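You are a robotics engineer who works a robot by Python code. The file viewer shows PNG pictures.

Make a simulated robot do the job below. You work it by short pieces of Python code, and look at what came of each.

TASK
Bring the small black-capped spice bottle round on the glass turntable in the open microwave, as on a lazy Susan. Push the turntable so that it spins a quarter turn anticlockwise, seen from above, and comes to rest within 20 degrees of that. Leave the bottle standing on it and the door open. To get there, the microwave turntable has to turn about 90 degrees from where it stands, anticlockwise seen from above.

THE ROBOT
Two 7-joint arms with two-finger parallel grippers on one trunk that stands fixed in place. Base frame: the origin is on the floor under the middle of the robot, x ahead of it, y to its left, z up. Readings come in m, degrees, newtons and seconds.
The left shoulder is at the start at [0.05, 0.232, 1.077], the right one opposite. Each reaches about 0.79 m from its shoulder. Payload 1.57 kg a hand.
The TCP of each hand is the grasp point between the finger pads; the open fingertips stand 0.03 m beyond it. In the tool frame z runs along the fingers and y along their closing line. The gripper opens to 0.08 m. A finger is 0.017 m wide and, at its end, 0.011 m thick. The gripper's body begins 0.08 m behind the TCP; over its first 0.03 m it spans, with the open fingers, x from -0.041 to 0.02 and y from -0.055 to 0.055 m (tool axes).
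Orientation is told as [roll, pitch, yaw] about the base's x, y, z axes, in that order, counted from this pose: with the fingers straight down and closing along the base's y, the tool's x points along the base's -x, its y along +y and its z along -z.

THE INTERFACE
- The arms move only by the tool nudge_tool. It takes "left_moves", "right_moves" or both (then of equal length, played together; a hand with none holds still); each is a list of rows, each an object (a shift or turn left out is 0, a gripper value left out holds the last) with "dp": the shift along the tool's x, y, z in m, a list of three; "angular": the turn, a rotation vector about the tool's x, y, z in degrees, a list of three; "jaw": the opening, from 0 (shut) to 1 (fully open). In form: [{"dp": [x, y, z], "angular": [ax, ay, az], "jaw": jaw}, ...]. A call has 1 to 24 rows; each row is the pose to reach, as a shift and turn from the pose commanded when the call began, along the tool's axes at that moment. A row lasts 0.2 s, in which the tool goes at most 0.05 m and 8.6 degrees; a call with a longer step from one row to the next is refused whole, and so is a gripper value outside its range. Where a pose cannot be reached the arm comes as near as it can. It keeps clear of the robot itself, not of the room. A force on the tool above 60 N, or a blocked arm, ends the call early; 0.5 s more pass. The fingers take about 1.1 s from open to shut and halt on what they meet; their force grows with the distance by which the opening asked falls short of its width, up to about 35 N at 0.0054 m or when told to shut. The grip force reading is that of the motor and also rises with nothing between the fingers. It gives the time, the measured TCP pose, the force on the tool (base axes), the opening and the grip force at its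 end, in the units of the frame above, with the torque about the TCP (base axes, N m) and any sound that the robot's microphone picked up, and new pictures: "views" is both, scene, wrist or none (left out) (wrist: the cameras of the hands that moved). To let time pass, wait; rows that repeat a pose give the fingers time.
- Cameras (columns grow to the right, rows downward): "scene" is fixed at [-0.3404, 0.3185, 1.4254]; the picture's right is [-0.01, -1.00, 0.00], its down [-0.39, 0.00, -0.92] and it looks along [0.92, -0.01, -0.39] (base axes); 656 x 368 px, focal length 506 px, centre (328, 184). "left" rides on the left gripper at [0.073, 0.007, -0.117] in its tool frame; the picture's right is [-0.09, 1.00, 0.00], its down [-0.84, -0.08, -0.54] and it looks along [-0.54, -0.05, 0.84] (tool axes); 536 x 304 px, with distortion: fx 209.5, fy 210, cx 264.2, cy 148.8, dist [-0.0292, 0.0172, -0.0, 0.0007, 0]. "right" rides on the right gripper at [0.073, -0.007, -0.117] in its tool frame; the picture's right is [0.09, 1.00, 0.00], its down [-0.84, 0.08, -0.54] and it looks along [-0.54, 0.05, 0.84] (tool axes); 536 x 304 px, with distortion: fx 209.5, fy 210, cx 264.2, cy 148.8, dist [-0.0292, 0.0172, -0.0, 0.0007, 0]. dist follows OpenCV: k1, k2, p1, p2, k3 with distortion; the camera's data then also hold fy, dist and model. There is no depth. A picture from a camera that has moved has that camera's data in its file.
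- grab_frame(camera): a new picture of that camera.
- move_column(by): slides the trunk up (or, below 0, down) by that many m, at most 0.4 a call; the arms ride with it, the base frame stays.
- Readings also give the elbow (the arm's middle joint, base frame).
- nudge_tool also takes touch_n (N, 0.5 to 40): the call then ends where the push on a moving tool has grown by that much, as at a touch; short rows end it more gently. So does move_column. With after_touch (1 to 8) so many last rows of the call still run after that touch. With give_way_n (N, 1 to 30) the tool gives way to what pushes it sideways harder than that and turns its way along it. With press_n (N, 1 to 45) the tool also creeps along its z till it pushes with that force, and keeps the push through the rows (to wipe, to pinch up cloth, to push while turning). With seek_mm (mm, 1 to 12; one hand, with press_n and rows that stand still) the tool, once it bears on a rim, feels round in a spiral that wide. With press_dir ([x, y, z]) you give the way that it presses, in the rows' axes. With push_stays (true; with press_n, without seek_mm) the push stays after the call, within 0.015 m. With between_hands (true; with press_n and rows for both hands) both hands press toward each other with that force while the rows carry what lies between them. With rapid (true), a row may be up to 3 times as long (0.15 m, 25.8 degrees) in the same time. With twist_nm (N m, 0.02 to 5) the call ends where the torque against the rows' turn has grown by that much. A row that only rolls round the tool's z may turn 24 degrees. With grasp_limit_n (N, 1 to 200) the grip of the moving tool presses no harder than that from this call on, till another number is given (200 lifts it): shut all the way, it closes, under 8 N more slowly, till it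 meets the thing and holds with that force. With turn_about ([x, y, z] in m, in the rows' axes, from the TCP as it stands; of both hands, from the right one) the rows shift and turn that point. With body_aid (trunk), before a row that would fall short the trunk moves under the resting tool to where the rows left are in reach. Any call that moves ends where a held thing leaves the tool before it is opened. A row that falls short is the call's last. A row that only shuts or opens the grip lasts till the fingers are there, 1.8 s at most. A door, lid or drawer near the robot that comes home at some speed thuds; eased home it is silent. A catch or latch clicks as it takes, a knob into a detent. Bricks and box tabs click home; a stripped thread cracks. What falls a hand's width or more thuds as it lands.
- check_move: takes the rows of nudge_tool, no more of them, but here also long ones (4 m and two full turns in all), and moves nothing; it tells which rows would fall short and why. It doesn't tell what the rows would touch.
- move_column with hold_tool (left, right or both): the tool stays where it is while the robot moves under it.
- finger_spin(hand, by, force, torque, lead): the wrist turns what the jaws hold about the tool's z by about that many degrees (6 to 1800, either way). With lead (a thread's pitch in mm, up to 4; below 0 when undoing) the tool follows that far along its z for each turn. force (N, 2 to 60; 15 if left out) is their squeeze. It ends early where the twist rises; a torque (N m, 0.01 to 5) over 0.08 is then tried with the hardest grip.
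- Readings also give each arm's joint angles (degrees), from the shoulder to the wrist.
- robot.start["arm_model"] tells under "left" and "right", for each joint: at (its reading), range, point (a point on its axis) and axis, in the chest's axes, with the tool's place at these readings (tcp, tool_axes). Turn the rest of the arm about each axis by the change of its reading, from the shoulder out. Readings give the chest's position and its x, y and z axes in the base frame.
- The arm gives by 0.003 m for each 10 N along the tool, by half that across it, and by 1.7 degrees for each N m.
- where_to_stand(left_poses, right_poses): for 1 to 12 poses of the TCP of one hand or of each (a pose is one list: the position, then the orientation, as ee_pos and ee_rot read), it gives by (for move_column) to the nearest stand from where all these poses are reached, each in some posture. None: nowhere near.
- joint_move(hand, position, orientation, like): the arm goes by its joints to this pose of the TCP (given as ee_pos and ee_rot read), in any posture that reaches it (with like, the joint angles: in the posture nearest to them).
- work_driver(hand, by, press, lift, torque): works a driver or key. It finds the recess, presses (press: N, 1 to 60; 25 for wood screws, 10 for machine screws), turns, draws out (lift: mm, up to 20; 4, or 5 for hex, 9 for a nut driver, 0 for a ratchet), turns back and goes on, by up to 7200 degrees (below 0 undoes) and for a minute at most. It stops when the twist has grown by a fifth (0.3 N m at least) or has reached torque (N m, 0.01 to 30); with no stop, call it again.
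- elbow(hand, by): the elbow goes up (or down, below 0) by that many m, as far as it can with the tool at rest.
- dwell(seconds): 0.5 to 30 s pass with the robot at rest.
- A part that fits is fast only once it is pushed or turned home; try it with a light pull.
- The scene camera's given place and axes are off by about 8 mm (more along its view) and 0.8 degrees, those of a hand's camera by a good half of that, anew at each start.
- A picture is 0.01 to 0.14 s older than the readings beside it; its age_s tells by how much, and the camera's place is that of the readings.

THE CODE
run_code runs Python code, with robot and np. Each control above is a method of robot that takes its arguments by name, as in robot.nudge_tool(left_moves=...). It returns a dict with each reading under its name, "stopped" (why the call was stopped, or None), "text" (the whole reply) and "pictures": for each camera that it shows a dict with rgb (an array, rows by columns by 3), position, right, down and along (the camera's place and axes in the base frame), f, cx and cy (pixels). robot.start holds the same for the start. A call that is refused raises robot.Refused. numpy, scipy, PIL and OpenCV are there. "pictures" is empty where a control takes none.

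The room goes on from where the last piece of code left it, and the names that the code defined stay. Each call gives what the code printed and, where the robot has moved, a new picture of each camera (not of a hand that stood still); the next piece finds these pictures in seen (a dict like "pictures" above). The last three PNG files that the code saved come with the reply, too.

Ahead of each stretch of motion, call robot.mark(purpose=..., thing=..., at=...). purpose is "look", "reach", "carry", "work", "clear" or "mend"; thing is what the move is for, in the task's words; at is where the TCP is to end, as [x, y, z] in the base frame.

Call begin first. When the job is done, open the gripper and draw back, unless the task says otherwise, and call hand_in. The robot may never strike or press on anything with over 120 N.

Request:
begin()

```text
The code runs in /workdir/runs/start0.
clock: 0.0
left_ee_pos: [0.2889, 0.1617, 0.6738]
left_ee_rot: [-4.9, -47.4, -8.6]
left_ft_force: [0.2, 0.3, -0.6]
left_moment: [0.0, -0.01, 0.01]
left_finger_gap: 0.0801
left_grasp_force: 0.0
left_joint angles: [-43.2, 8.8, -11.0, 130.7, 0.3, -39.2, 2.5]
left_elbow: [-0.1367, 0.2731, 0.8486]
right_ee_pos: [0.3465, 0.0202, 1.1728]
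right_ee_rot: [0.1, 0.1, 0.0]
right_ft_force: [-0.2, -0.7, 0.4]
right_moment: [-0.02, 0.01, -0.01]
right_finger_gap: 0.08
right_grasp_force: 0.0
right_joint angles: [125.2, 2.8, -74.0, 71.1, -59.2, 115.2, -99.6]
right_elbow: [0.2862, -0.227, 1.2507]
trunk travel left (down, up): [-0.245, 0.198]
chest position: [-0.0004, 0.0004, 1.0766]
chest axes: [[1.0, 0.0, 0.0], [0.0, 1.0, 0.0], [0.0, 0.0, 1.0]]
at 0 s; pictures: scene, right, left
```

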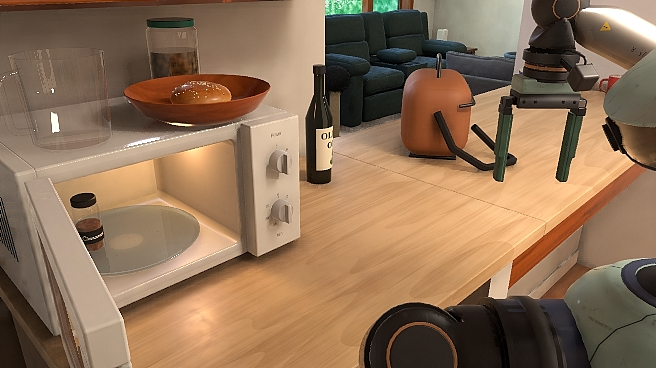

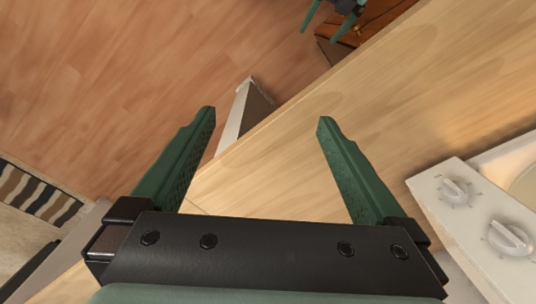

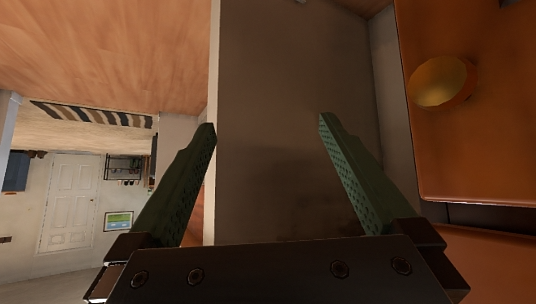

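```python
from PIL import Image
import cv2
S=robot.start
print(S.keys())
for k,v in S['pictures'].items():
    print(k,{a:b for a,b in v.items() if a!='rgb'})
print(S['arm_model'])
im=Image.fromarray(S['pictures']['scene']['rgb'])
im.resize((1640,920),Image.LANCZOS).save('s0.png')
im.crop((0,120,320,368)).resize((1600,1240),Image.LANCZOS).save('s1.png')
Image.fromarray(S['pictures']['right']['rgb']).resize((1608,912),Image.LANCZOS).save('r0.png')
```

```text
dict_keys(['stopped', 'text', 'clock', 'left_ee_pos', 'left_ee_rot', 'left_ft_force', 'left_moment', 'left_finger_gap', 'left_grasp_force', 'left_joint angles', 'left_elbow', 'right_ee_pos', 'right_ee_rot', 'right_ft_force', 'right_moment', 'right_finger_gap', 'right_grasp_force', 'right_joint angles', 'right_elbow', 'trunk travel left (down, up)', 'chest position', 'chest axes', 'pictures', 'arm_model'])
scene {'position': array([-0.3404,  0.3185,  1.4254]), 'right': array([-0.0057, -1.    ,  0.    ]), 'down': array([-0.3936,  0.0022, -0.9193]), 'along': array([ 0.9193, -0.0052, -0.3936]), 'f': 505.5, 'cx': 328.0, 'cy': 184.0, 'age_s': 0.09}
right {'position': array([0.273 , 0.0132, 1.2893]), 'right': array([-0.093 ,  0.9956,  0.0015]), 'down': array([0.836 , 0.0772, 0.5433]), 'along': array([ 0.5408,  0.0518, -0.8395]), 'f': 209.5, 'cx': 264.2, 'cy': 148.8, 'fy': 210.0, 'dist': array([-0.0292,  0.0172, -0.    ,  0.0007,  0.    ]), 'model': 'radial', 'age_s': 0.027}
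left {'position': array([0.1583, 0.2007, 0.6988]), 'right': array([0.2736, 0.9618, 0.0104]), 'down': array([ 0.1543, -0.0546,  0.9865]), 'along': array([ 0.9494, -0.2683, -0.1633]), 'f': 209.5, 'cx': 264.2, 'cy': 148.8, 'fy': 210.0, 'dist': array([-0.0292,  0.0172, -0.    ,  0.0007,  0.    ]), 'model': 'radial', 'age_s': 0.044}
{'left': {'at': [-43.15, 8.76, -11.03, 130.72, 0.29, -39.21, 2.5], 'range': [[-66.0, 170.0], [-23.0, 147.0], [-147.0, 147.0], [2.0, 144.0], [-164.0, 164.0], [-115.0, 115.0], [-172.0, 172.0]], 'point': [[0.05, 0.1677, 0.0], [0.05, 0.2321, 0.0], [-0.0097, 0.2455, -0.0637], [-0.1351, 0.2732, -0.2262], [-0.048, 0.2509, -0.2511], [0.1397, 0.2038, -0.2617], [0.1789, 0.193, -0.2987]], 'axis': [[0.0, -1.0, 0.0], [0.7295, 0.0, -0.6839], [0.676, -0.1523, 0.721], [-0.2419, -0.9701, 0.0218], [-0.9686, 0.2427, 0.0546], [-0.2416, -0.97, 0.0269], [-0.7129, 0.1962, 0.6733]], 'slides': [False, False, False, False, False, False, False], 'tcp': [0.2894, 0.1626, -0.4031], 'tool_axes': [[-0.6683, 0.1011, -0.737], [0.2126, 0.9753, -0.0591], [0.7129, -0.1962, -0.6733]]}, 'right': {'at': [125.23, 2.8, -74.0, 71.08, -59.21, 115.16, -99.57], 'range': [[-66.0, 170.0], [-23.0, 147.0], [-147.0, 147.0], [2.0, 144.0], [-164.0, 164.0], [-115.0, 115.0], [-172.0, 172.0]], 'point': [[0.05, -0.1677, 0.0], [0.05, -0.2321, 0.0], [0.1221, -0.2364, 0.0509], [0.2878, -0.2273, 0.1747], [0.3178, -0.1531, 0.2228], [0.3469, 0.0199, 0.3053], [0.3469, 0.0199, 0.2503]], 'axis': [[0.0, -1.0, 0.0], [0.5769, 0.0, -0.8168], [0.8158, -0.0489, 0.5762], [-0.5656, -0.2753, 0.7774], [0.1504, 0.8924, 0.4254], [-0.9861, 0.1662, 0.0], [0.0001, 0.0003, -1.0]], 'slides': [False, False, False, False, False, False, False], 'tcp': [0.3469, 0.02, 0.0953], 'tool_axes': [[-1.0, -0.0001, -0.0001], [-0.0001, 1.0, 0.0003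], [0.0001, 0.0003, -1.0]]}}
at 0 s; pictures: s0.png, s1.png, r0.png
```

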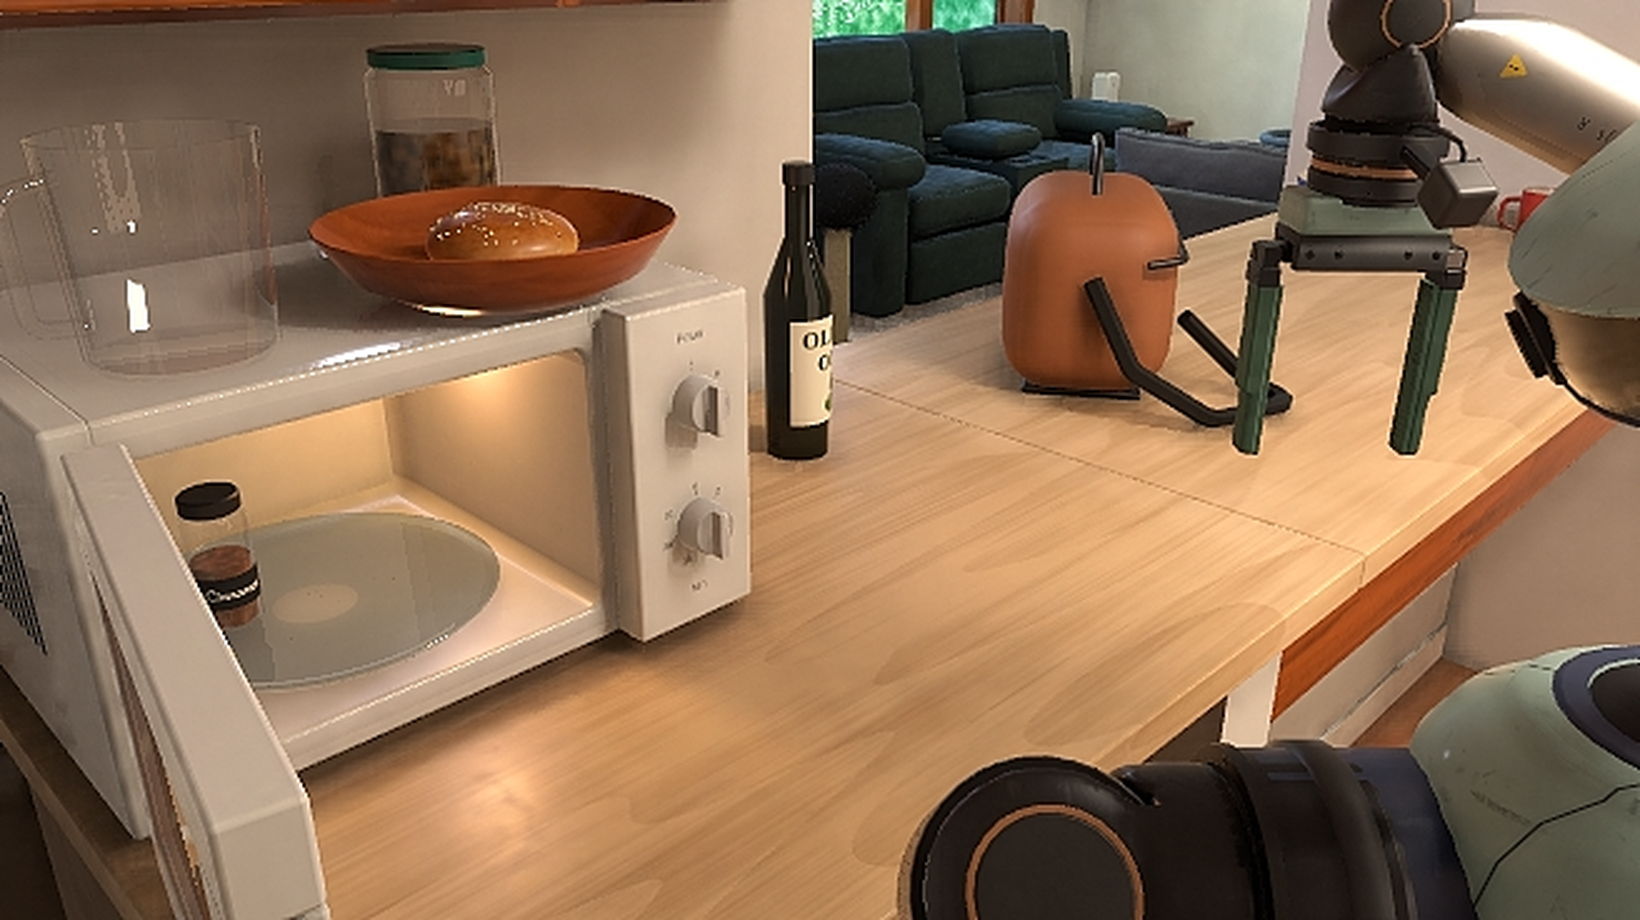

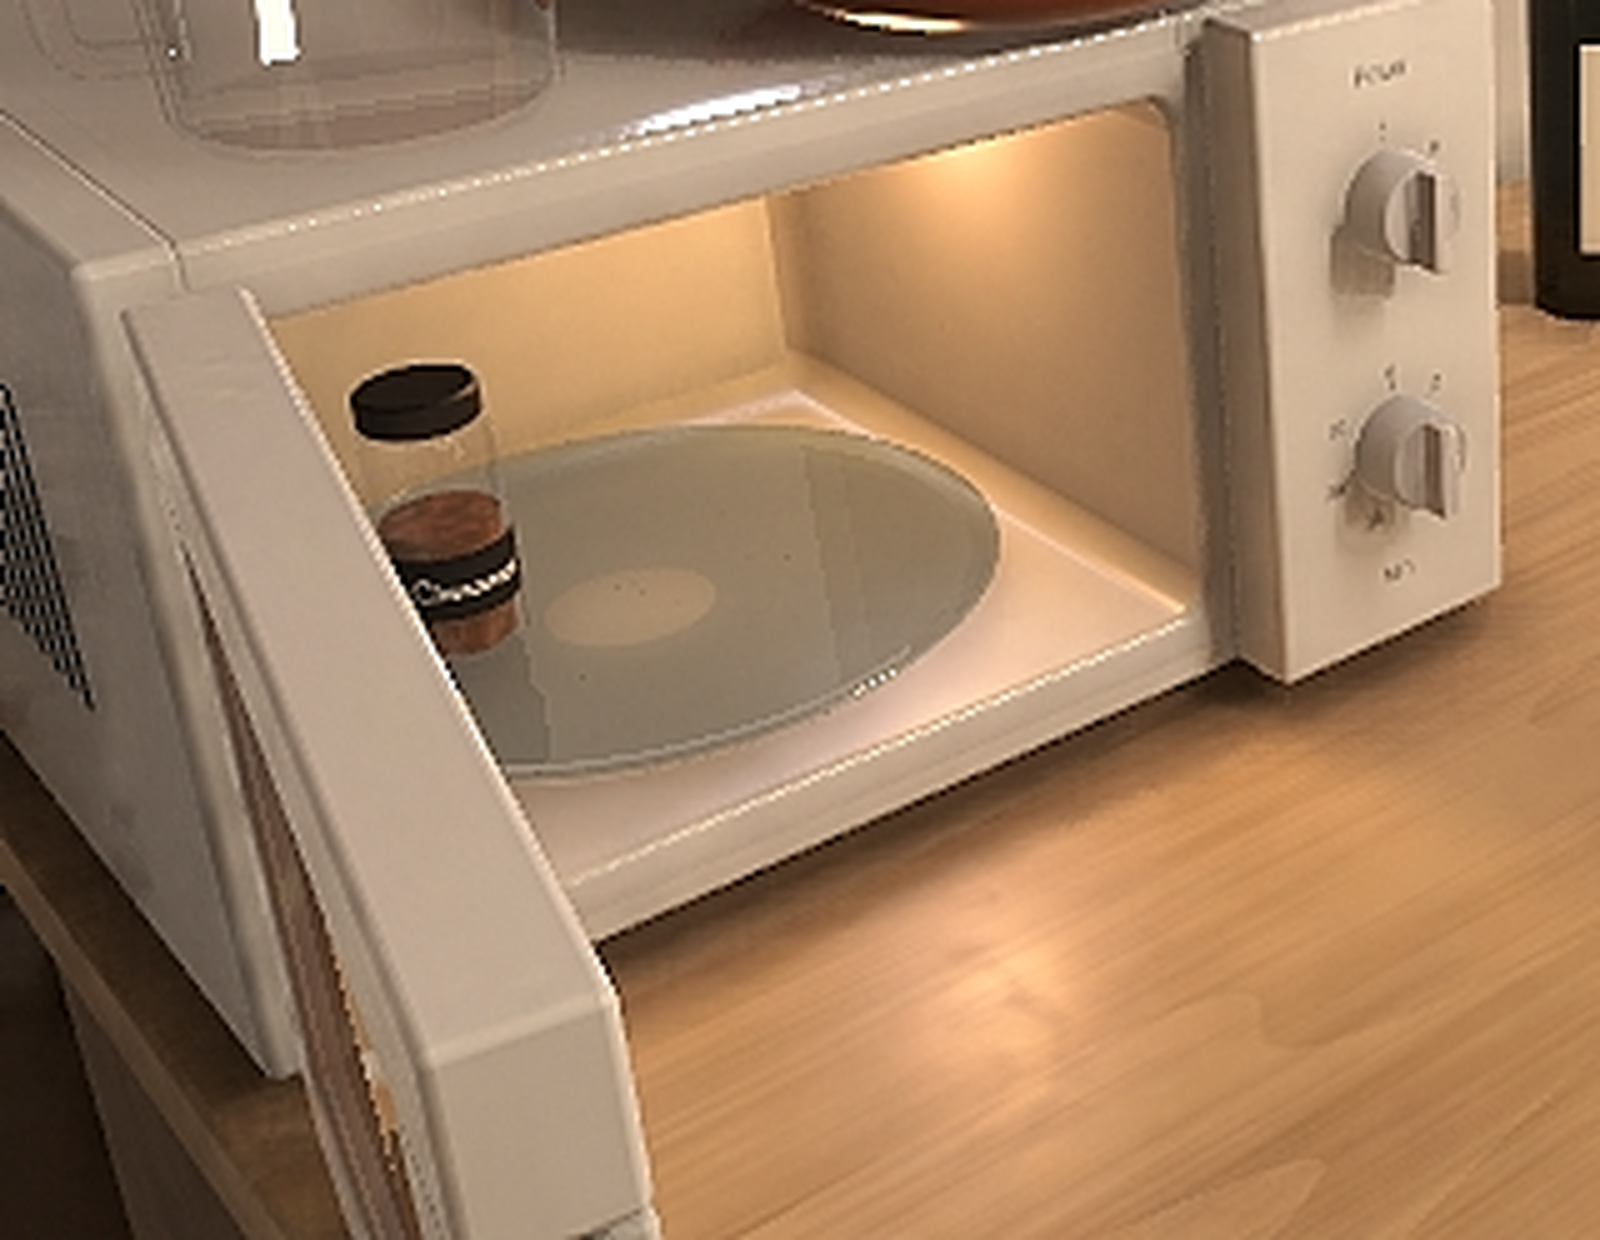

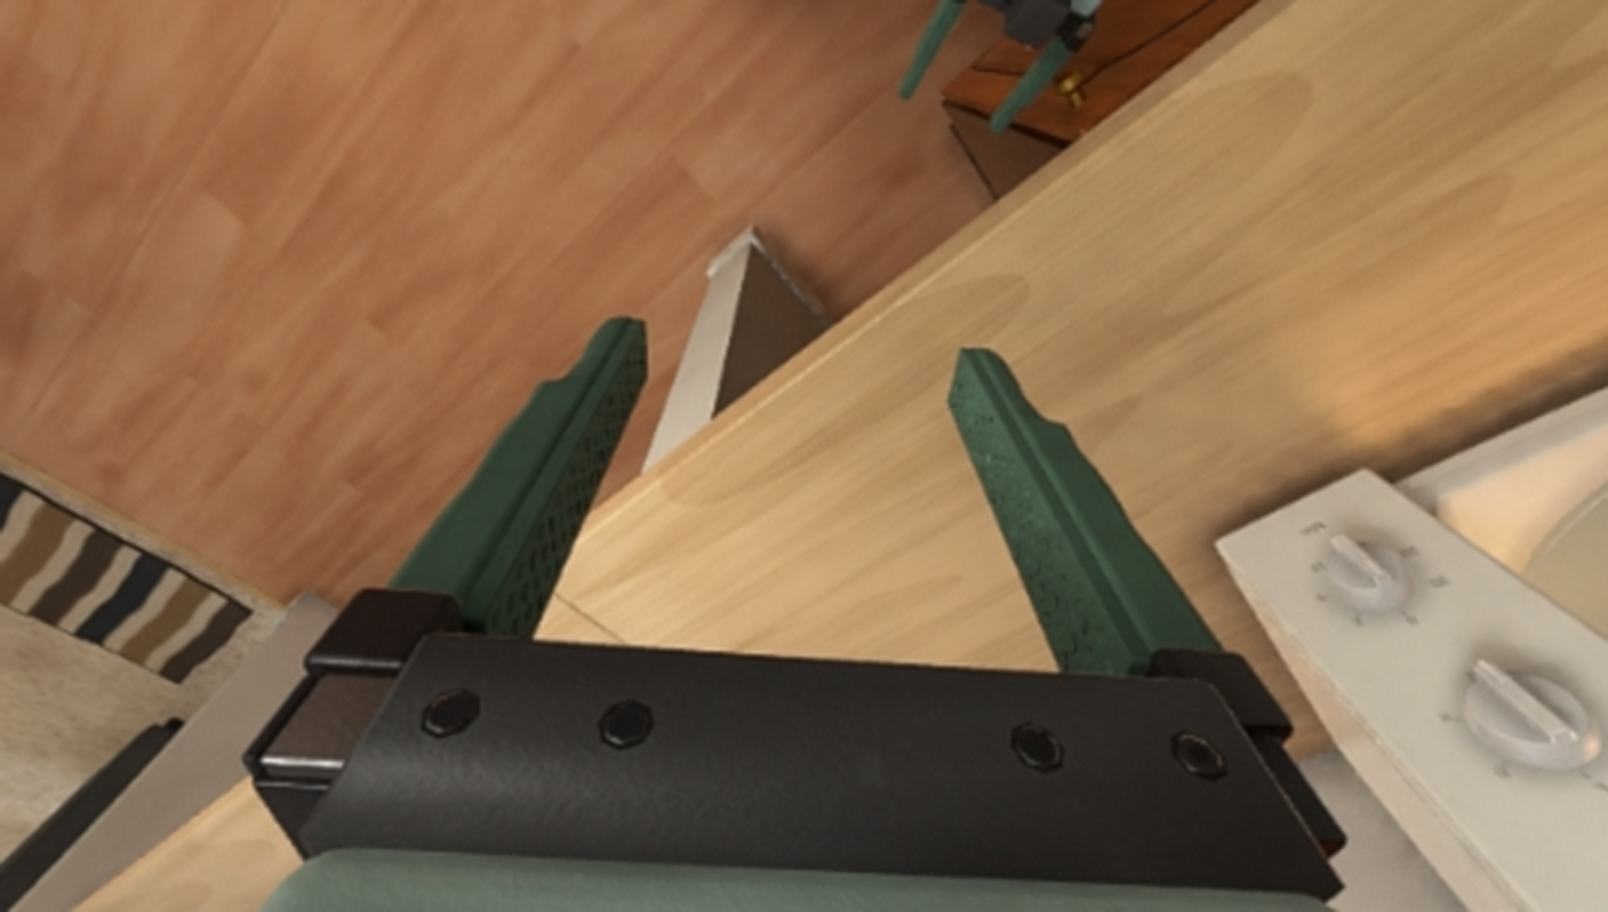

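```python
def ray(cam,u,v):
    if 'dist' in cam:
        K=np.array([[cam['f'],0,cam['cx']],[0,cam['fy'],cam['cy']],[0,0,1]])
        p=cv2.undistortPoints(np.array([[[u,v]]],float),K,np.array(cam['dist']))[0,0]
    else:
        p=[(u-cam['cx'])/cam['f'],(v-cam['cy'])/cam['f']]
    d=p[0]*np.array(cam['right'])+p[1]*np.array(cam['down'])+np.array(cam['along'])
    return np.array(cam['position']),d/np.linalg.norm(d)
def tri(*rs):
    A=np.zeros((3,3));b=np.zeros(3)
    for o,d in rs:
        M=np.eye(3)-np.outer(d,d);A+=M;b+=M@o
    p=np.linalg.solve(A,b)
    return p,[round(float(np.linalg.norm(np.cross(p-o,d))),4) for o,d in rs]
def onz(cam,u,v,z):
    o,d=ray(cam,u,v);return o+d*(z-o[2])/d[2]
def proj(cam,P):
    P=np.atleast_2d(P)-np.array(cam['position'])
    X=np.c_[P@cam['right'],P@cam['down'],P@cam['along']]
    K=np.array([[cam['f'],0,cam['cx']],[0,cam.get('fy',cam['f']),cam['cy']],[0,0,1]])
    return cv2.projectPoints(X,np.zeros(3),np.zeros(3),K,np.array(cam.get('dist',np.zeros(5)),float))[0][:,0]
np.set_printoptions(precision=4,suppress=True)
sc=S['pictures']['scene'];rc=S['pictures']['right']
for n,a,b in [('pBL',(257.4,256.8),(454.7,156)),('pBR',(300,237),(405.3,181)),('knob low bot',(1443/5,120+515/5),(1338/3,540/3)),('knob up bot',(1440/5,120+270/5),(1480/3,665/3))]:
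    print(n,tri(ray(sc,*a),ray(rc,*b)))
for z in (0.88,0.9,0.92):
    print(z,'edge scene',onz(sc,1363/2.5,555/2.5,z),onz(sc,1100/2.5,740/2.5,z),'right',onz(rc,590/3,535/3,z),onz(rc,1290/3,0,z), 'seam',onz(rc,555/3,595/3,z),onz(rc,625/3,642/3,z),onz(sc,835/2.5,381/2.5,z))
# finger tips check
print(proj(sc,[[0.3465,0.0202+0.045,1.1428],[0.3465,0.0202-0.045,1.1428]]))
im.crop((460,60,656,200)).resize((1568,1120),Image.LANCZOS).save('s1.png')
```

```text
pBL (array([0.4904, 0.4486, 0.9203]), [0.0009, 0.0009])
pBR (array([0.5668, 0.3715, 0.9215]), [0.0021, 0.0021])
knob low bot (array([0.5072, 0.3886, 0.9843]), [0.0015, 0.0015])
knob up bot (array([0.5048, 0.3859, 1.0835]), [0.0002, 0.0002])
0.88 edge scene [ 0.7054 -0.1939  0.88  ] [0.4183 0.1119 0.88  ] right [ 0.6424 -0.126   0.88  ] [0.2291 0.2772 0.88  ] seam [ 0.7187 -0.1644  0.88  ] [ 0.7776 -0.1034  0.88  ] [1.191  0.2906 0.88  ]
0.9 edge scene [ 0.6671 -0.1751  0.9   ] [0.3904 0.1195 0.9   ] right [ 0.6244 -0.1192  0.9   ] [0.2312 0.2643 0.9   ] seam [ 0.697  -0.1557  0.9   ] [ 0.753  -0.0977  0.9   ] [1.1349 0.2916 0.9   ]
0.92 edge scene [ 0.6287 -0.1563  0.92  ] [0.3626 0.127  0.92  ] right [ 0.6063 -0.1124  0.92  ] [0.2334 0.2514 0.92  ] seam [ 0.6752 -0.147   0.92  ] [ 0.7283 -0.092   0.92  ] [1.0787 0.2926 0.92  ]
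[[497.4372 176.4401]
 [558.4402 176.3104]]
at 0 s; pictures: s1.png
```

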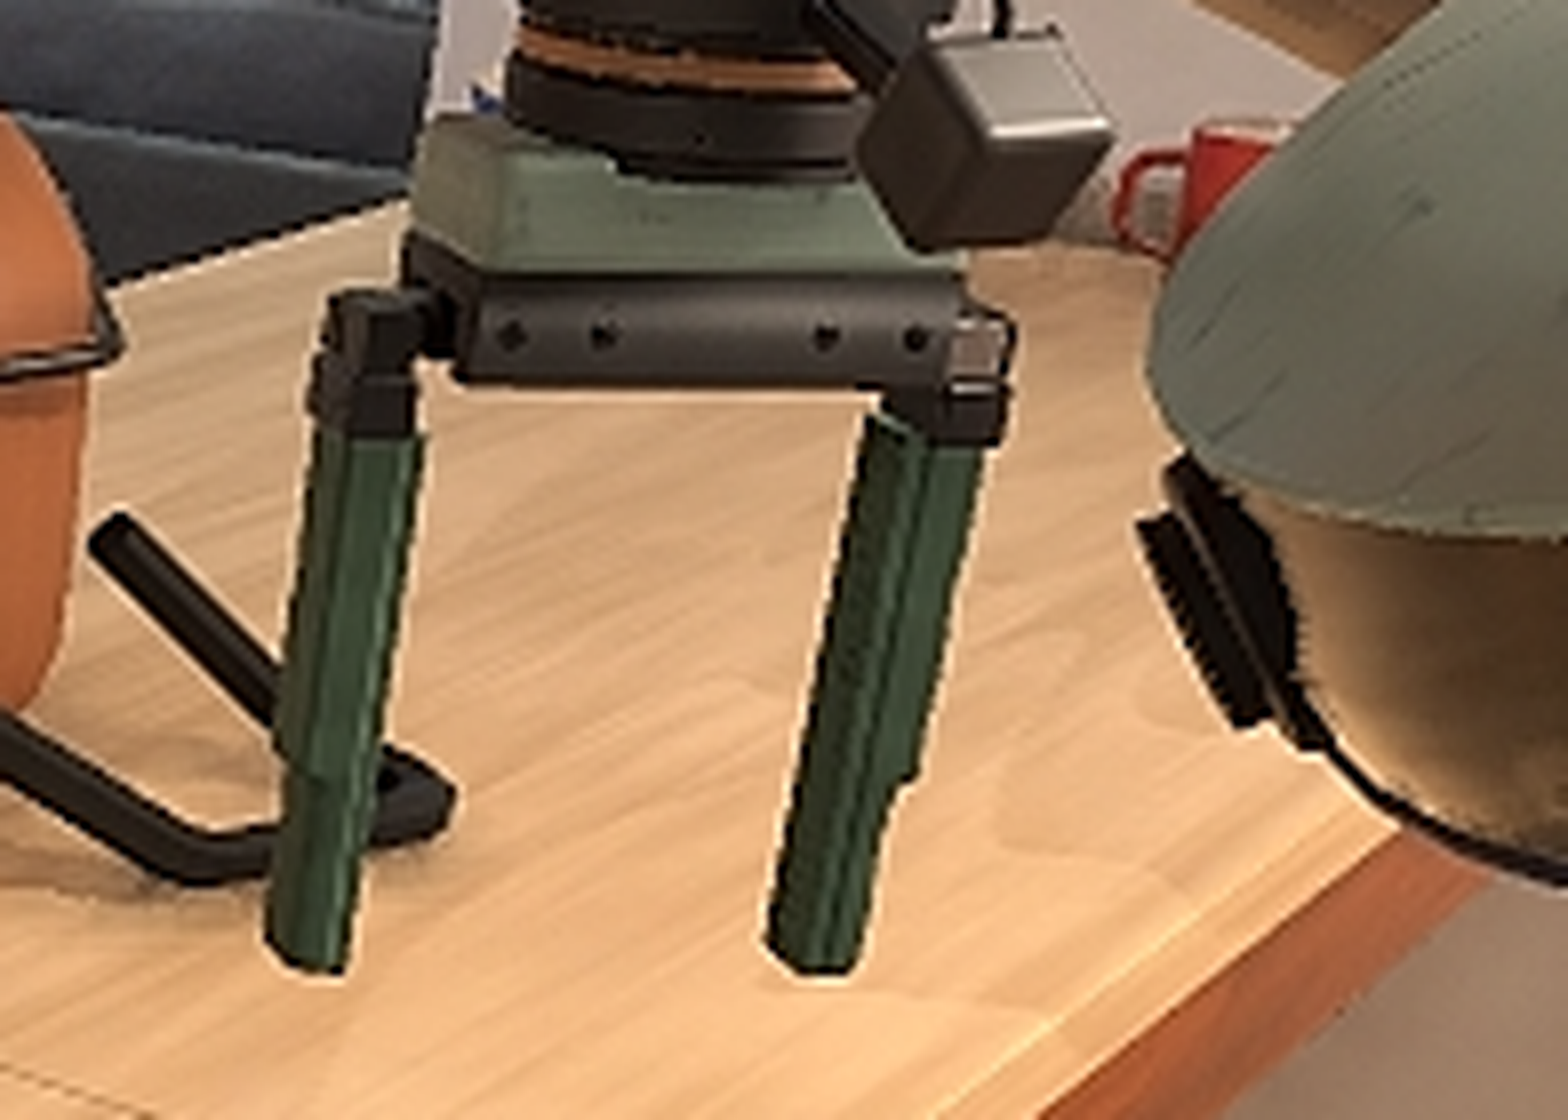

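```python
def s1(x,y): return (x/5-0.5+0.5,120+y/5-0.5+0.5)
a=onz(sc,*s1(600,940),0.921);b=onz(sc,*s1(1235,660),0.921)
print(a,b,np.degrees(np.arctan2(*(b-a)[[1,0]])))
r=(b-a)/np.linalg.norm(b-a); n=np.array([-r[1],r[0],0])
O=b.copy();O[2]=0
def onplane(cam,u,v,p,nn):
    o,d=ray(cam,u,v);return o+d*((p-o)@nn)/(d@nn)
def loc(p): return np.array([(p-O)@r,(p-O)@n,p[2]])
for nm,px in [('floor front L',(570,885)),('floor front R',(1185,610)),('cav R bottom',(1205,600)),('cav top R',(1165,100)),('cav top L',(272,318)),('top L',(180,255)),('top R',(1180,18)),('top LL',(80,270)),('bot LL',(275,1078))]:
    p=onplane(sc,*s1(*px),b,n);print(nm,p,loc(p))
print('panel',loc(np.array([0.4904, 0.4486, 0.9203])),loc(np.array([0.5668, 0.3715, 0.9215])))
rim=[(505,775),(560,778),(640,768),(720,748),(800,718),(870,685),(930,645),(975,600),(1000,545),(985,495),(940,460),(880,437),(800,425),(720,424),(640,430),(560,445),(510,458)]
def fitc(P):
    A=np.c_[2*P[:,:2],np.ones(len(P))];s=np.linalg.lstsq(A,(P[:,:2]**2).sum(1),rcond=None)[0]
    R=np.sqrt(s[2]+s[0]**2+s[1]**2);return s[:2],R,np.linalg.norm(P[:,:2]-s[:2],axis=1)-R
for z in (0.95,0.96,0.97):
    P=np.array([onz(sc,*s1(*q),z) for q in rim]);c,R,e=fitc(P)
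    print(z,c,R,e.std(),loc(np.r_[c,z]),'hub',onz(sc,*s1(631,607),z), 'bottle base',onz(sc,*s1(468,630),z))
    print('  right cam rim',[np.linalg.norm(onz(rc,x/3,y/3,z)[:2]-c) for x,y in [(1522,572),(1550,530),(1605,485)]])
    print('  back corner',loc(onz(sc,*s1(795,390),z)))
for z in (1.13,1.14,1.15):
    print(z,'door',[ (onz(sc,*s1(*q),z)[:2],loc(onz(sc,*s1(*q),z))[:2]) for q in [(125,315),(245,290),(610,990),(432,1065)]])
```

```text
[0.3318 0.6499 0.921 ] [0.5053 0.47   0.921 ] -46.05311372919275
floor front L [0.3279 0.6541 0.9452] [-0.2557  0.      0.9452]
floor front R [0.491  0.4848 0.9513] [-0.0206 -0.      0.9513]
cav R bottom [0.4973 0.4782 0.952 ] [-0.0115  0.      0.952 ]
cav top R [0.497  0.4786 1.1503] [-0.012  -0.      1.1503]
cav top L [0.2953 0.6878 1.1547] [-0.3026  0.      1.1547]
top L [0.2827 0.7009 1.1782] [-0.3207  0.      1.1782]
top R [0.503  0.4724 1.178 ] [-0.0034  0.      1.178 ]
top LL [0.2666 0.7176 1.1805] [-0.344  -0.      1.1805]
bot LL [0.2636 0.7207 0.9228] [-0.3482  0.      0.9228]
panel [ 0.005  -0.0256  0.9203] [ 0.1136 -0.0241  0.9215]
0.95 [0.5188 0.7028] 0.138709452223648 0.0011331518814899468 [-0.1582  0.1713  0.95  ] hub [0.4967 0.6949 0.95  ] bottle base [0.4799 0.7492 0.95  ]
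  right cam rim [np.float64(0.12250886799096236), np.float64(0.12871374317079828), np.float64(0.13240727020560344)]
  back corner [-0.03    0.2887  0.95  ]
0.96 [0.5008 0.6947] 0.13579171027531592 0.0011093161246223037 [-0.165   0.1527  0.96  ] hub [0.4791 0.687  0.96  ] bottle base [0.4626 0.7402 0.96  ]
  right cam rim [np.float64(0.13381839322232886), np.float64(0.13707295594077365), np.float64(0.13690120579395434)]
  back corner [-0.0395  0.2676  0.96  ]
0.97 [0.4827 0.6866] 0.13287396832698709 0.0010854803677545876 [-0.1717  0.1341  0.97  ] hub [0.4615 0.679  0.97  ] bottle base [0.4454 0.7311 0.97  ]
  right cam rim [np.float64(0.1454433547547749), np.float64(0.14627565748099097), np.float64(0.14282054463564106)]
  back corner [-0.0489  0.2465  0.97  ]
1.13 door [(array([0.3559, 0.7665]), array([-0.3172,  0.0982])), (array([0.3752, 0.7405]), array([-0.285 ,  0.0941])), (array([0.0384, 0.5053]), array([-0.3494, -0.3116])), (array([0.0179, 0.5289]), array([-0.3807, -0.31  ]))]
1.14 door [(array([0.3323, 0.7514]), array([-0.3226,  0.0708])), (array([0.351 , 0.7262]), array([-0.2916,  0.0668])), (array([0.0256, 0.4989]), array([-0.3538, -0.3253])), (array([0.0057, 0.5218]), array([-0.384 , -0.3237]))]
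1.15 door [(array([0.3088, 0.7362]), array([-0.3281,  0.0433])), (array([0.3268, 0.7119]), array([-0.2981,  0.0394])), (array([0.0128, 0.4926]), array([-0.3581, -0.3389])), (array([-0.0064,  0.5147]), array([-0.3873, -0.3374]))]
at 0 s; pictures: none, as the robot has not moved
```

```python
from scipy.spatial.transform import Rotation as Rot, Slerp
R0=np.diag([-1.,1,-1])
def RM(rpy): return Rot.from_euler('xyz',rpy,degrees=True).as_matrix()@R0
def RPY(R): return Rot.from_matrix(R@R0).as_euler('xyz',degrees=True)
print(RM(S['left_ee_rot']).T)
AM=S['arm_model']['left']
def fk(q,chest):
    R=np.eye(3);t=np.zeros(3);pts=[]
    for i in range(7):
        p=np.array(AM['point'][i]);ax=np.array(AM['axis'][i]);ax/=np.linalg.norm(ax)
        pts.append(R@p+t+chest)
        Ri=Rot.from_rotvec(ax*np.radians(q[i]-AM['at'][i])).as_matrix()
        t=t+R@(p-Ri@p);R=R@Ri
    return np.array(pts),R@np.array(AM['tcp'])+t+chest,R@np.array(AM['tool_axes']).T
def rows(p0,Ra,poses,jaw=None):
    out=[]
    for i,(p,R) in enumerate(poses):
        d={'dp':(Ra.T@(np.array(p)-p0)).tolist(),'angular':np.degrees(Rot.from_matrix(Ra.T@R).as_rotvec()).tolist()}
        if jaw is not None: d['jaw']=float(jaw[i] if hasattr(jaw,'__len__') else jaw)
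        out.append(d)
    return out
C=np.array([0.497,0.693,0.957])
TIP=np.array([0.0085,0,0.03])
def work(ang,rad=0.11,h=0,yaw=44,pitch=-48):
    R=RM([0,pitch,yaw]);t=C+rad*(np.cos(np.radians(ang))*r+np.sin(np.radians(ang))*n)+[0,0,h]
    return t-R@TIP,R
ps=[work(225,yaw=56),work(270,yaw=47),work(315,yaw=38)]
print(robot.where_to_stand(left_poses=[list(p)+list(RPY(R)) for p,R in ps])['text'])
p0=np.array(S['left_ee_pos']);Ra=RM(S['left_ee_rot'])
print(robot.check_move(left_moves=rows(p0,Ra,[([0.27,0.10,0.70],RM([0,-48,0]))]))['text'])
print(robot.check_move(left_moves=rows(p0,Ra,[([0.27,0.10,0.70],RM([0,-48,0])),([0.35,0.12,0.79],RM([0,-48,15]))]+[(p-[0,0,0.195],R) for p,R in ps]))['text'])
from scipy.optimize import least_squares
lo,hi=np.array(AM['range']).T
def ik(p,R,q0,chest,w=1e-4):
    def f(q):
        _,t,Rq=fk(q,chest)
        return np.r_[t-p,0.3*Rot.from_matrix(Rq@R.T).as_rotvec(),w*np.radians(q-q0)*10]
    s=least_squares(f,np.clip(q0,lo+.01,hi-.01),bounds=(lo,hi));return s.x,np.linalg.norm(s.fun[:6])
q=np.array(S['left_joint angles']);ch=np.array([0,0,1.0766+0.195])
key=[(p0+[0,0,.195],Ra),(np.array([0.27,0.10,0.895]),RM([0,-48,0])),(np.array([0.35,0.12,0.985]),RM([0,-48,15])),work(225,h=0.03,yaw=56)]+ps
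for (pa,R1),(pb,R2) in zip(key[:-1],key[1:]):
    sl=Slerp([0,1],Rot.from_matrix([R1,R2]))
    for s in np.linspace(0,1,9)[1:]:
        q,e=ik(pa+(pb-pa)*s,sl(s).as_matrix(),q,ch)
        if s in(0.5,1):
            P,t,_=fk(q,ch);print(q.round(0),round(e,4),'elbow',loc(P[3]).round(3),'wrist',loc(P[5]).round(3),'tcp',loc(t).round(3))
for z in (1.17,1.18):
    print(z,'door',[ loc(onz(sc,*s1(*q_),z))[:2] for q_ in [(125,315),(245,290),(610,990),(432,1065)]])
Image.fromarray(S['pictures']['left']['rgb'][::-1,::-1]).resize((1608,912),Image.LANCZOS).save('l0.png')
```

```text
[[-0.6693  0.1012 -0.7361]
 [ 0.2112  0.9757 -0.0578]
 [ 0.7124 -0.1941 -0.6744]]
by: 0.0
left hand would fall short: row 1 (row 1: the arm would meet the robot's body; short by 0.069 m and 12.0 degrees; no clear posture reaches the last pose from here; it does with the tool turned by [0.0, 30.0, 0.0] degrees about the base axes; with body_aid the robot looks for a place from which the rows are in reach)
left hand would fall short: row 1, 2, 3 (row 1: the arm would meet the robot's body; short by 0.069 m and 12.0 degrees; another posture of the arm reaches the last pose; with body_aid the robot looks for a place from which the rows are in reach)
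[-48.  -6. -16. 132. -16. -38.   2.] 0.0 elbow [-0.26  -0.666  1.062] wrist [-0.034 -0.495  1.023] tcp [ 0.087 -0.398  0.882]
[-55. -21. -22. 131. -33. -32.   4.] 0.0 elbow [-0.212 -0.724  1.101] wrist [-0.005 -0.539  1.036] tcp [ 0.103 -0.426  0.895]
[-46. -23. -27. 135. -44. -48.  12.] 0.0 elbow [-0.181 -0.708  1.072] wrist [ 0.031 -0.516  1.081] tcp [ 0.124 -0.39   0.94 ]
[-30. -23. -31. 135. -51. -67.  19.] 0.0 elbow [-0.138 -0.665  1.032] wrist [ 0.069 -0.491  1.126] tcp [ 0.144 -0.355  0.985]
[-10.  -4.  22. 139. -10. -81.  10.] 0.0 elbow [-0.158 -0.523  0.978] wrist [-0.071 -0.304  1.14 ] tcp [-0.048 -0.15   0.999]
[ 11.  25.  46.  96.   2. -75.  10.] 0.0 elbow [-0.2  -0.35  1.02] wrist [-0.208 -0.098  1.154] tcp [-0.241  0.055  1.013]
[ 10.  24.  46.  95.   2. -72.  10.] 0.0 elbow [-0.199 -0.356  1.016] wrist [-0.208 -0.098  1.139] tcp [-0.241  0.055  0.998]
[ 10.  23.  46.  93.   1. -69.  10.] 0.0 elbow [-0.198 -0.361  1.013] wrist [-0.208 -0.098  1.124] tcp [-0.241  0.055  0.983]
[  8.  20.  43.  99.   2. -71.   9.] 0.0 elbow [-0.19  -0.376  1.005] wrist [-0.183 -0.116  1.124] tcp [-0.203  0.039  0.983]
[  7.  17.  40. 104.   2. -73.   9.] 0.0 elbow [-0.183 -0.389  0.998] wrist [-0.157 -0.134  1.124] tcp [-0.165  0.022  0.983]
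[ 11.  18.  36. 100.   3. -71.   7.] 0.0 elbow [-0.172 -0.373  1.003] wrist [-0.132 -0.118  1.124] tcp [-0.128  0.038  0.983]
[ 15.  19.  32.  95.   3. -70.   6.] 0.0 elbow [-0.159 -0.357  1.01 ] wrist [-0.106 -0.101  1.124] tcp [-0.09   0.055  0.983]
1.17 door [array([-0.3389, -0.0117]), array([-0.3111, -0.0153]), array([-0.3668, -0.3661]), array([-0.3939, -0.3647])]
1.18 door [array([-0.3444, -0.0392]), array([-0.3177, -0.0427]), array([-0.3711, -0.3798]), array([-0.3972, -0.3784])]
at 0 s; pictures: scene, l0.png
```

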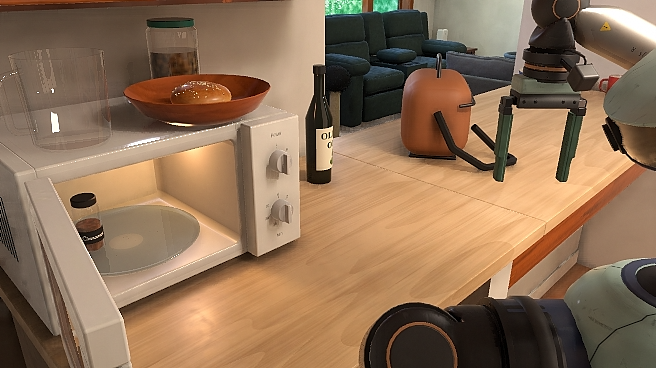

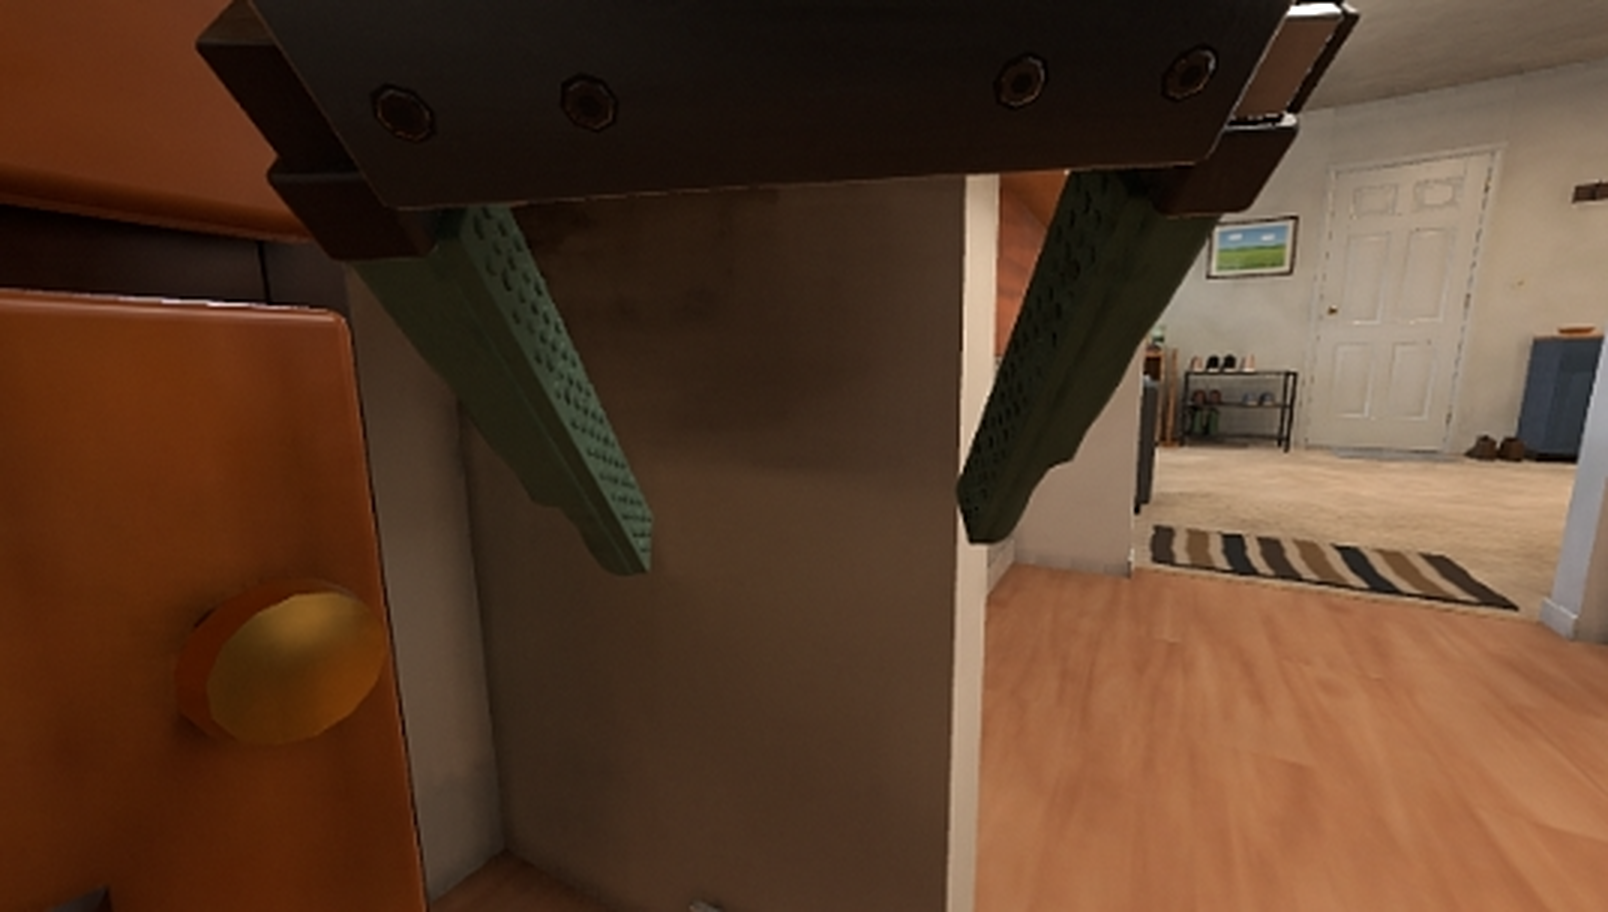

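```python
lc=S['pictures']['left']
print('knob',tri(ray(lc,441,84),ray(rc,1072/3,95/3)))
import itertools
def box(x,y,z): return np.array(list(itertools.product(np.linspace(*x,3),np.linspace(*y,3),np.linspace(*z,4))))
def handpts(gap=0):
    return np.vstack([box((-.009,.009),(-gap/2-.012,gap/2+.012),(0,.03)),box((-.012,.012),(-gap/2-.018,gap/2+.018),(-.08,0)),box((-.041,.022),(-.057,.057),(-.13,-.08)),box((.045,.098),(-.02,.035),(-.15,-.10)),box((-.045,.045),(-.045,.045),(-.24,-.13))])
def dcounter(P):
    a=(0.495-P[:,0]-P[:,1])/np.sqrt(2);h=P[:,2]-0.905
    return np.where((a>0)&(h>0),np.hypot(a,h),np.maximum(a,h)).min()
def fromwrist(w,rpy):
    R=RM(rpy);return np.array(w)+R[:,2]*0.21,R
print('now',dcounter(handpts(.08)@Ra.T+p0))
for w,rpy in [((0.14,0.204,0.815),(0,-50,-30)),((0.14,0.204,0.83),(0,-65,-33)),((0.15,0.204,0.84),(0,-70,-35)),((0.16,0.2,0.85),(0,-60,-35)),((0.17,0.19,0.87),(0,-55,-35)),((0.18,0.18,0.89),(0,-50,-30)),((0.19,0.16,0.90),(0,-50,-25)),((0.2,0.15,0.92),(0,-48,-25))]:
    p,R=fromwrist(w,rpy)
    qq,e=ik(p,R,np.array(S['left_joint angles']),np.array([0,0,1.0766]))
    print(p,rpy,round(dcounter(handpts()@R.T+p),3),qq.round(),robot.check_move(left_moves=rows(p0,Ra,[(p,R)],0))['text'])
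```

```text
knob (array([0.2892, 0.2676, 0.6458]), [0.0013, 0.0013])
now -0.026855175247833804
[0.2793 0.1236 0.68  ] (0, -50, -30) 0.019 [-40.  21. -18. 131.   7. -37.  -4.] every row is in reach
[0.2996 0.1003 0.7413] (0, -65, -33) 0.023 [-38.  26. -21. 134.   8. -24.  -2.] left hand would fall short: row 1 (row 1: the arm would meet the robot's body; short by 0.078 m and 23.0 degrees; the last pose is in reach with the trunk moved by 0.05 m; with body_aid the robot looks for a place from which the rows are in reach)
[0.3116 0.0908 0.7682] (0, -70, -35) 0.02 [-35.  28. -22. 135.  10. -22.  -2.] left hand would fall short: row 1 (row 1: the arm would meet the robot's body; short by 0.109 m and 29.0 degrees; the last pose is in reach with the trunk moved by 0.05 m; with body_aid the robot looks for a place from which the rows are in reach)
[0.309  0.0957 0.745 ] (0, -60, -35) 0.016 [-34.  25. -21. 136.  12. -36.  -5.] left hand would fall short: row 1 (row 1: the arm would meet the robot's body; short by 0.093 m and 24.0 degrees; the last pose is in reach with the trunk moved by 0.05 m; with body_aid the robot looks for a place from which the rows are in reach)
[0.3109 0.0913 0.7495] (0, -55, -35) 0.017 [-31.  20. -21. 139.  12. -48.  -7.] left hand would fall short: row 1 (row 1: the arm would meet the robot's body; short by 0.102 m and 23.0 degrees; the last pose is in reach with the trunk moved by 0.1 m; with body_aid the robot looks for a place from which the rows are in reach)
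[0.3193 0.0996 0.755 ] (0, -50, -30) 0.008 [-28.  14. -20. 141.   7. -60.  -6.] left hand would fall short: row 1 (row 1: the arm would meet the robot's body; short by 0.104 m and 18.0 degrees; the last pose is in reach with the trunk moved by 0.1 m; with body_aid the robot looks for a place from which the rows are in reach)
[0.3358 0.092  0.765 ] (0, -50, -25) 0.006 [-26.   6. -22. 140.  -1. -64.  -5.] left hand would fall short: row 1 (row 1: the arm would meet the robot's body; short by 0.122 m and 13.0 degrees; the last pose is in reach with the trunk moved by 0.1 m; with body_aid the robot looks for a place from which the rows are in reach)
[0.3414 0.084  0.7795] (0, -48, -25) 0.007 [-22.   2. -23. 141.  -3. -72.  -6.] left hand would fall short: row 1 (row 1: the arm would meet the robot's body; short by 0.141 m and 13.0 degrees; another posture of the arm reaches the last pose; with body_aid the robot looks for a place from which the rows are in reach)
at 0 s; pictures: scene
```

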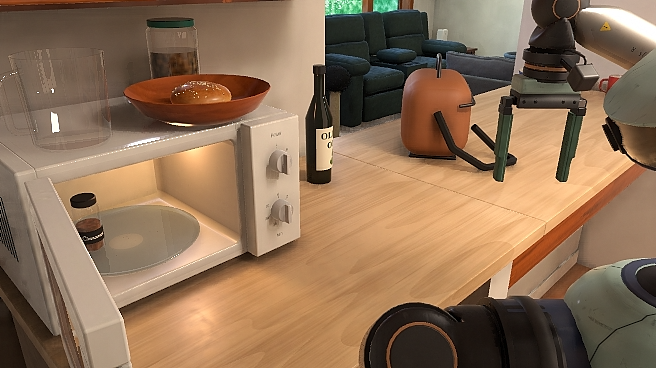

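```python
import re
def chk(poses,p0_=None,R_=None):
    t=robot.check_move(left_moves=rows(p0 if p0_ is None else p0_,Ra if R_ is None else R_,poses,0))['text']
    return t.replace('left hand would fall short: ','').replace('; with body_aid the robot looks for a place from which the rows are in reach','')
for d in [(0,0,.02),(0,0,.05),(0.05,0,0),(0.05,0,.03),(0.1,0,.05),(.1,0,.1),(.15,0,.15),(0,-.03,0),(0,-.06,0),(0.05,-.05,0),(.1,-.1,0),(.1,-.1,.05),(.15,-.15,.1),(-.03,0,0),(-.06,0,0),(-.06,0,-.03),(0,0.05,0.02),(0,.1,.05)]:
    qq,e=ik(p0+d,Ra,np.array(S['left_joint angles']),np.array([0,0,1.0766]))
    print(d,qq.round(),chk([(p0+d,Ra)]))
```

```text
(0, 0, 0.02) [-44.   8. -11. 135.  -0. -43.   2.] row 1 (row 1: the arm would meet the robot's body; short by 0.018 m and 0.0 degrees; the last pose is in reach with the trunk moved by 0.05 m)
(0, 0, 0.05) [-44.   8. -11. 141.  -0. -49.   2.] row 1 (row 1: the arm would meet the robot's body; short by 0.048 m and 0.0 degrees; the last pose is in reach with the trunk moved by 0.05 m)
(0.05, 0, 0) [-32.   8. -11. 126.   2. -46.   2.] every row is in reach
(0.05, 0, 0.03) [-32.   8. -11. 132.   2. -52.   3.] row 1 (row 1: the arm would meet the robot's body; short by 0.054 m and 0.0 degrees; another posture of the arm reaches the last pose)
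(0.1, 0, 0.05) [-20.   7. -11. 129.   5. -61.   2.] row 1 (row 1: the arm would meet the robot's body; short by 0.106 m and 0.0 degrees; another posture of the arm reaches the last pose)
(0.1, 0, 0.1) [-16.   6. -10. 137.   5. -73.   3.] row 1 (row 1: the arm would meet the robot's body; short by 0.138 m and 0.0 degrees; another posture of the arm reaches the last pose)
(0.15, 0, 0.15) [  1.   5.  -9. 134.   8. -86.   4.] row 1 (row 1: the arm would meet the robot's body; short by 0.209 m and 0.0 degrees; another posture of the arm reaches the last pose)
(0, -0.03, 0) [-43.   3. -15. 130.  -6. -40.   2.] row 1 (row 1: the arm would meet the robot's body; short by 0.028 m and 0.0 degrees; the last pose is in reach with the trunk moved by 0.05 m)
(0, -0.06, 0) [-43.  -3. -19. 128. -12. -40.   1.] row 1 (row 1: the arm would meet the robot's body; short by 0.058 m and 0.0 degrees; the last pose is in reach with the trunk moved by 0.05 m)
(0.05, -0.05, 0) [-32.  -1. -17. 124.  -7. -46.   1.] row 1 (row 1: the arm would meet the robot's body; short by 0.068 m and 0.0 degrees; another posture of the arm reaches the last pose)
(0.1, -0.1, 0) [-21. -10. -20. 114. -14. -49.   2.] row 1 (row 1: the arm would meet the robot's body; short by 0.139 m and 0.0 degrees; another posture of the arm reaches the last pose)
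(0.1, -0.1, 0.05) [-20. -11. -22. 123. -16. -59.   1.] row 1 (row 1: the arm would meet the robot's body; short by 0.149 m and 0.0 degrees; another posture of the arm reaches the last pose)
(0.15, -0.15, 0.1) [ -7. -21. -25. 116. -23. -69.   2.] row 1 (row 1: the arm would meet the robot's body; short by 0.234 m and 0.0 degrees; another posture of the arm reaches the last pose)
(-0.03, 0, 0) [-50.   8. -11. 133.  -2. -34.   2.] every row is in reach
(-0.06, 0, 0) [-57.   8. -11. 134.  -3. -29.   2.] row 1 (row 1: the arm would meet the robot's body; short by 0.018 m and 0.0 degrees; no clear posture reaches the last pose from here; it does with the tool turned by [-10.0, 2.0, -11.0] degrees about the base axes)
(-0.06, 0, -0.03) [-55.   8. -11. 127.  -3. -25.   2.] row 1 (row 1: the arm would meet the robot's body; short by 0.02 m and 0.0 degrees; no clear posture reaches the last pose from here; it does with the tool turned by [-10.0, 2.0, -11.0] degrees about the base axes)
(0, 0.05, 0.02) [-46.  18.  -3. 135.  10. -40.   4.] every row is in reach
(0, 0.1, 0.05) [-50.  28.   8. 139.  23. -40.   6.] every row is in reach
at 0 s; pictures: scene
```

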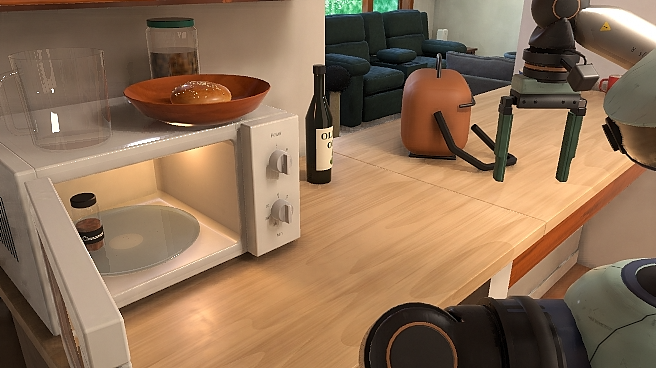

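```python
def interp(keys,ns):
    out=[]
    for (wa,ra),(wb,rb),k in zip(keys[:-1],keys[1:],ns):
        for s in np.linspace(0,1,k+1)[1:]:
            out.append(fromwrist(np.array(wa)*(1-s)+np.array(wb)*s,np.array(ra)*(1-s)+np.array(rb)*s))
    return out
w0=p0-Ra[:,2]*.21
for w,rpy in [((0.11,0.25,0.835),(0,-85,-35)),((0.11,0.25,0.835),(0,-85,-28)),((0.10,0.26,0.845),(0,-85,-30)),((0.09,0.27,0.85),(0,-85,-32)),((0.09,0.27,0.85),(0,-85,-38)),((0.08,0.28,0.86),(0,-85,-35)),((0.07,0.28,0.85),(0,-88,-30))]:
    P=interp([(w0,S['left_ee_rot']),(w,rpy)],[8]);p,R=P[-1]
    qq,e=ik(p,R,np.array(S['left_joint angles']),np.array([0,0,1.0766]))
    print(p,rpy,[round(dcounter(handpts()@R.T+p),3).item() for p,R in P],qq.round(),fk(qq,np.array([0,0,1.0766]))[0][3],chk(P))
```

```text
[0.2814 0.13   0.8167] (0, -85, -35) [-0.004, -0.004, -0.002, 0.0, 0.004, 0.008, 0.012, 0.016] [-50.  36. -13. 137.   3.   6.   8.] [-0.1211  0.402   0.9063] every row is in reach
[0.2947 0.1518 0.8167] (0, -85, -28) [-0.005, -0.006, -0.006, -0.006, -0.005, -0.003, -0.0, 0.002] [-51.  30.  -9. 137.   3.   4.   7.] [-0.1385  0.375   0.9   ] every row is in reach
[0.2812 0.1554 0.8267] (0, -85, -30) [-0.005, -0.006, -0.005, -0.004, -0.002, 0.0, 0.003, 0.006] [-55.  33.  -7. 139.   4.   6.   9.] [-0.1431  0.3903  0.9192] every row is in reach
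[0.2674 0.1591 0.8317] (0, -85, -32) [-0.005, -0.005, -0.004, -0.002, 0.0, 0.003, 0.006, 0.01] [-60.  36.  -4. 141.   4.   9.  10.] [-0.1467  0.4033  0.9383] every row is in reach
[0.2549 0.1412 0.8317] (0, -85, -38) [-0.004, -0.002, -0.0, 0.003, 0.007, 0.012, 0.017, 0.023] [-59.  41.  -7. 141.   3.  11.  11.] [-0.131   0.4243  0.9446] row 7, 8 (row 7: the arm would meet the robot's body; short by 0.02 m and 5.0 degrees; the last pose is in reach with the trunk moved by 0.05 m)
[0.2514 0.16   0.8417] (0, -85, -35) [-0.004, -0.004, -0.002, 0.0, 0.004, 0.008, 0.012, 0.016] [-65.  39.  -1. 143.   3.  12.  12.] [-0.1479  0.4187  0.962 ] row 8 (row 8: the arm would meet the robot's body; short by 0.027 m and 6.0 degrees; the last pose is in reach with the trunk moved by 0.05 m)
[0.2518 0.1751 0.8427] (0, -88, -30) [-0.004, -0.004, -0.003, -0.001, 0.002, 0.006, 0.009, 0.013] [-66.  43.  -4. 141.  33.  20. -19.] [-0.1396  0.4318  0.9703] row 8 (row 8: the arm would meet the robot's body; short by 0.025 m and 5.0 degrees; the last pose is in reach with the trunk moved by 0.05 m)
at 0 s; pictures: scene
```

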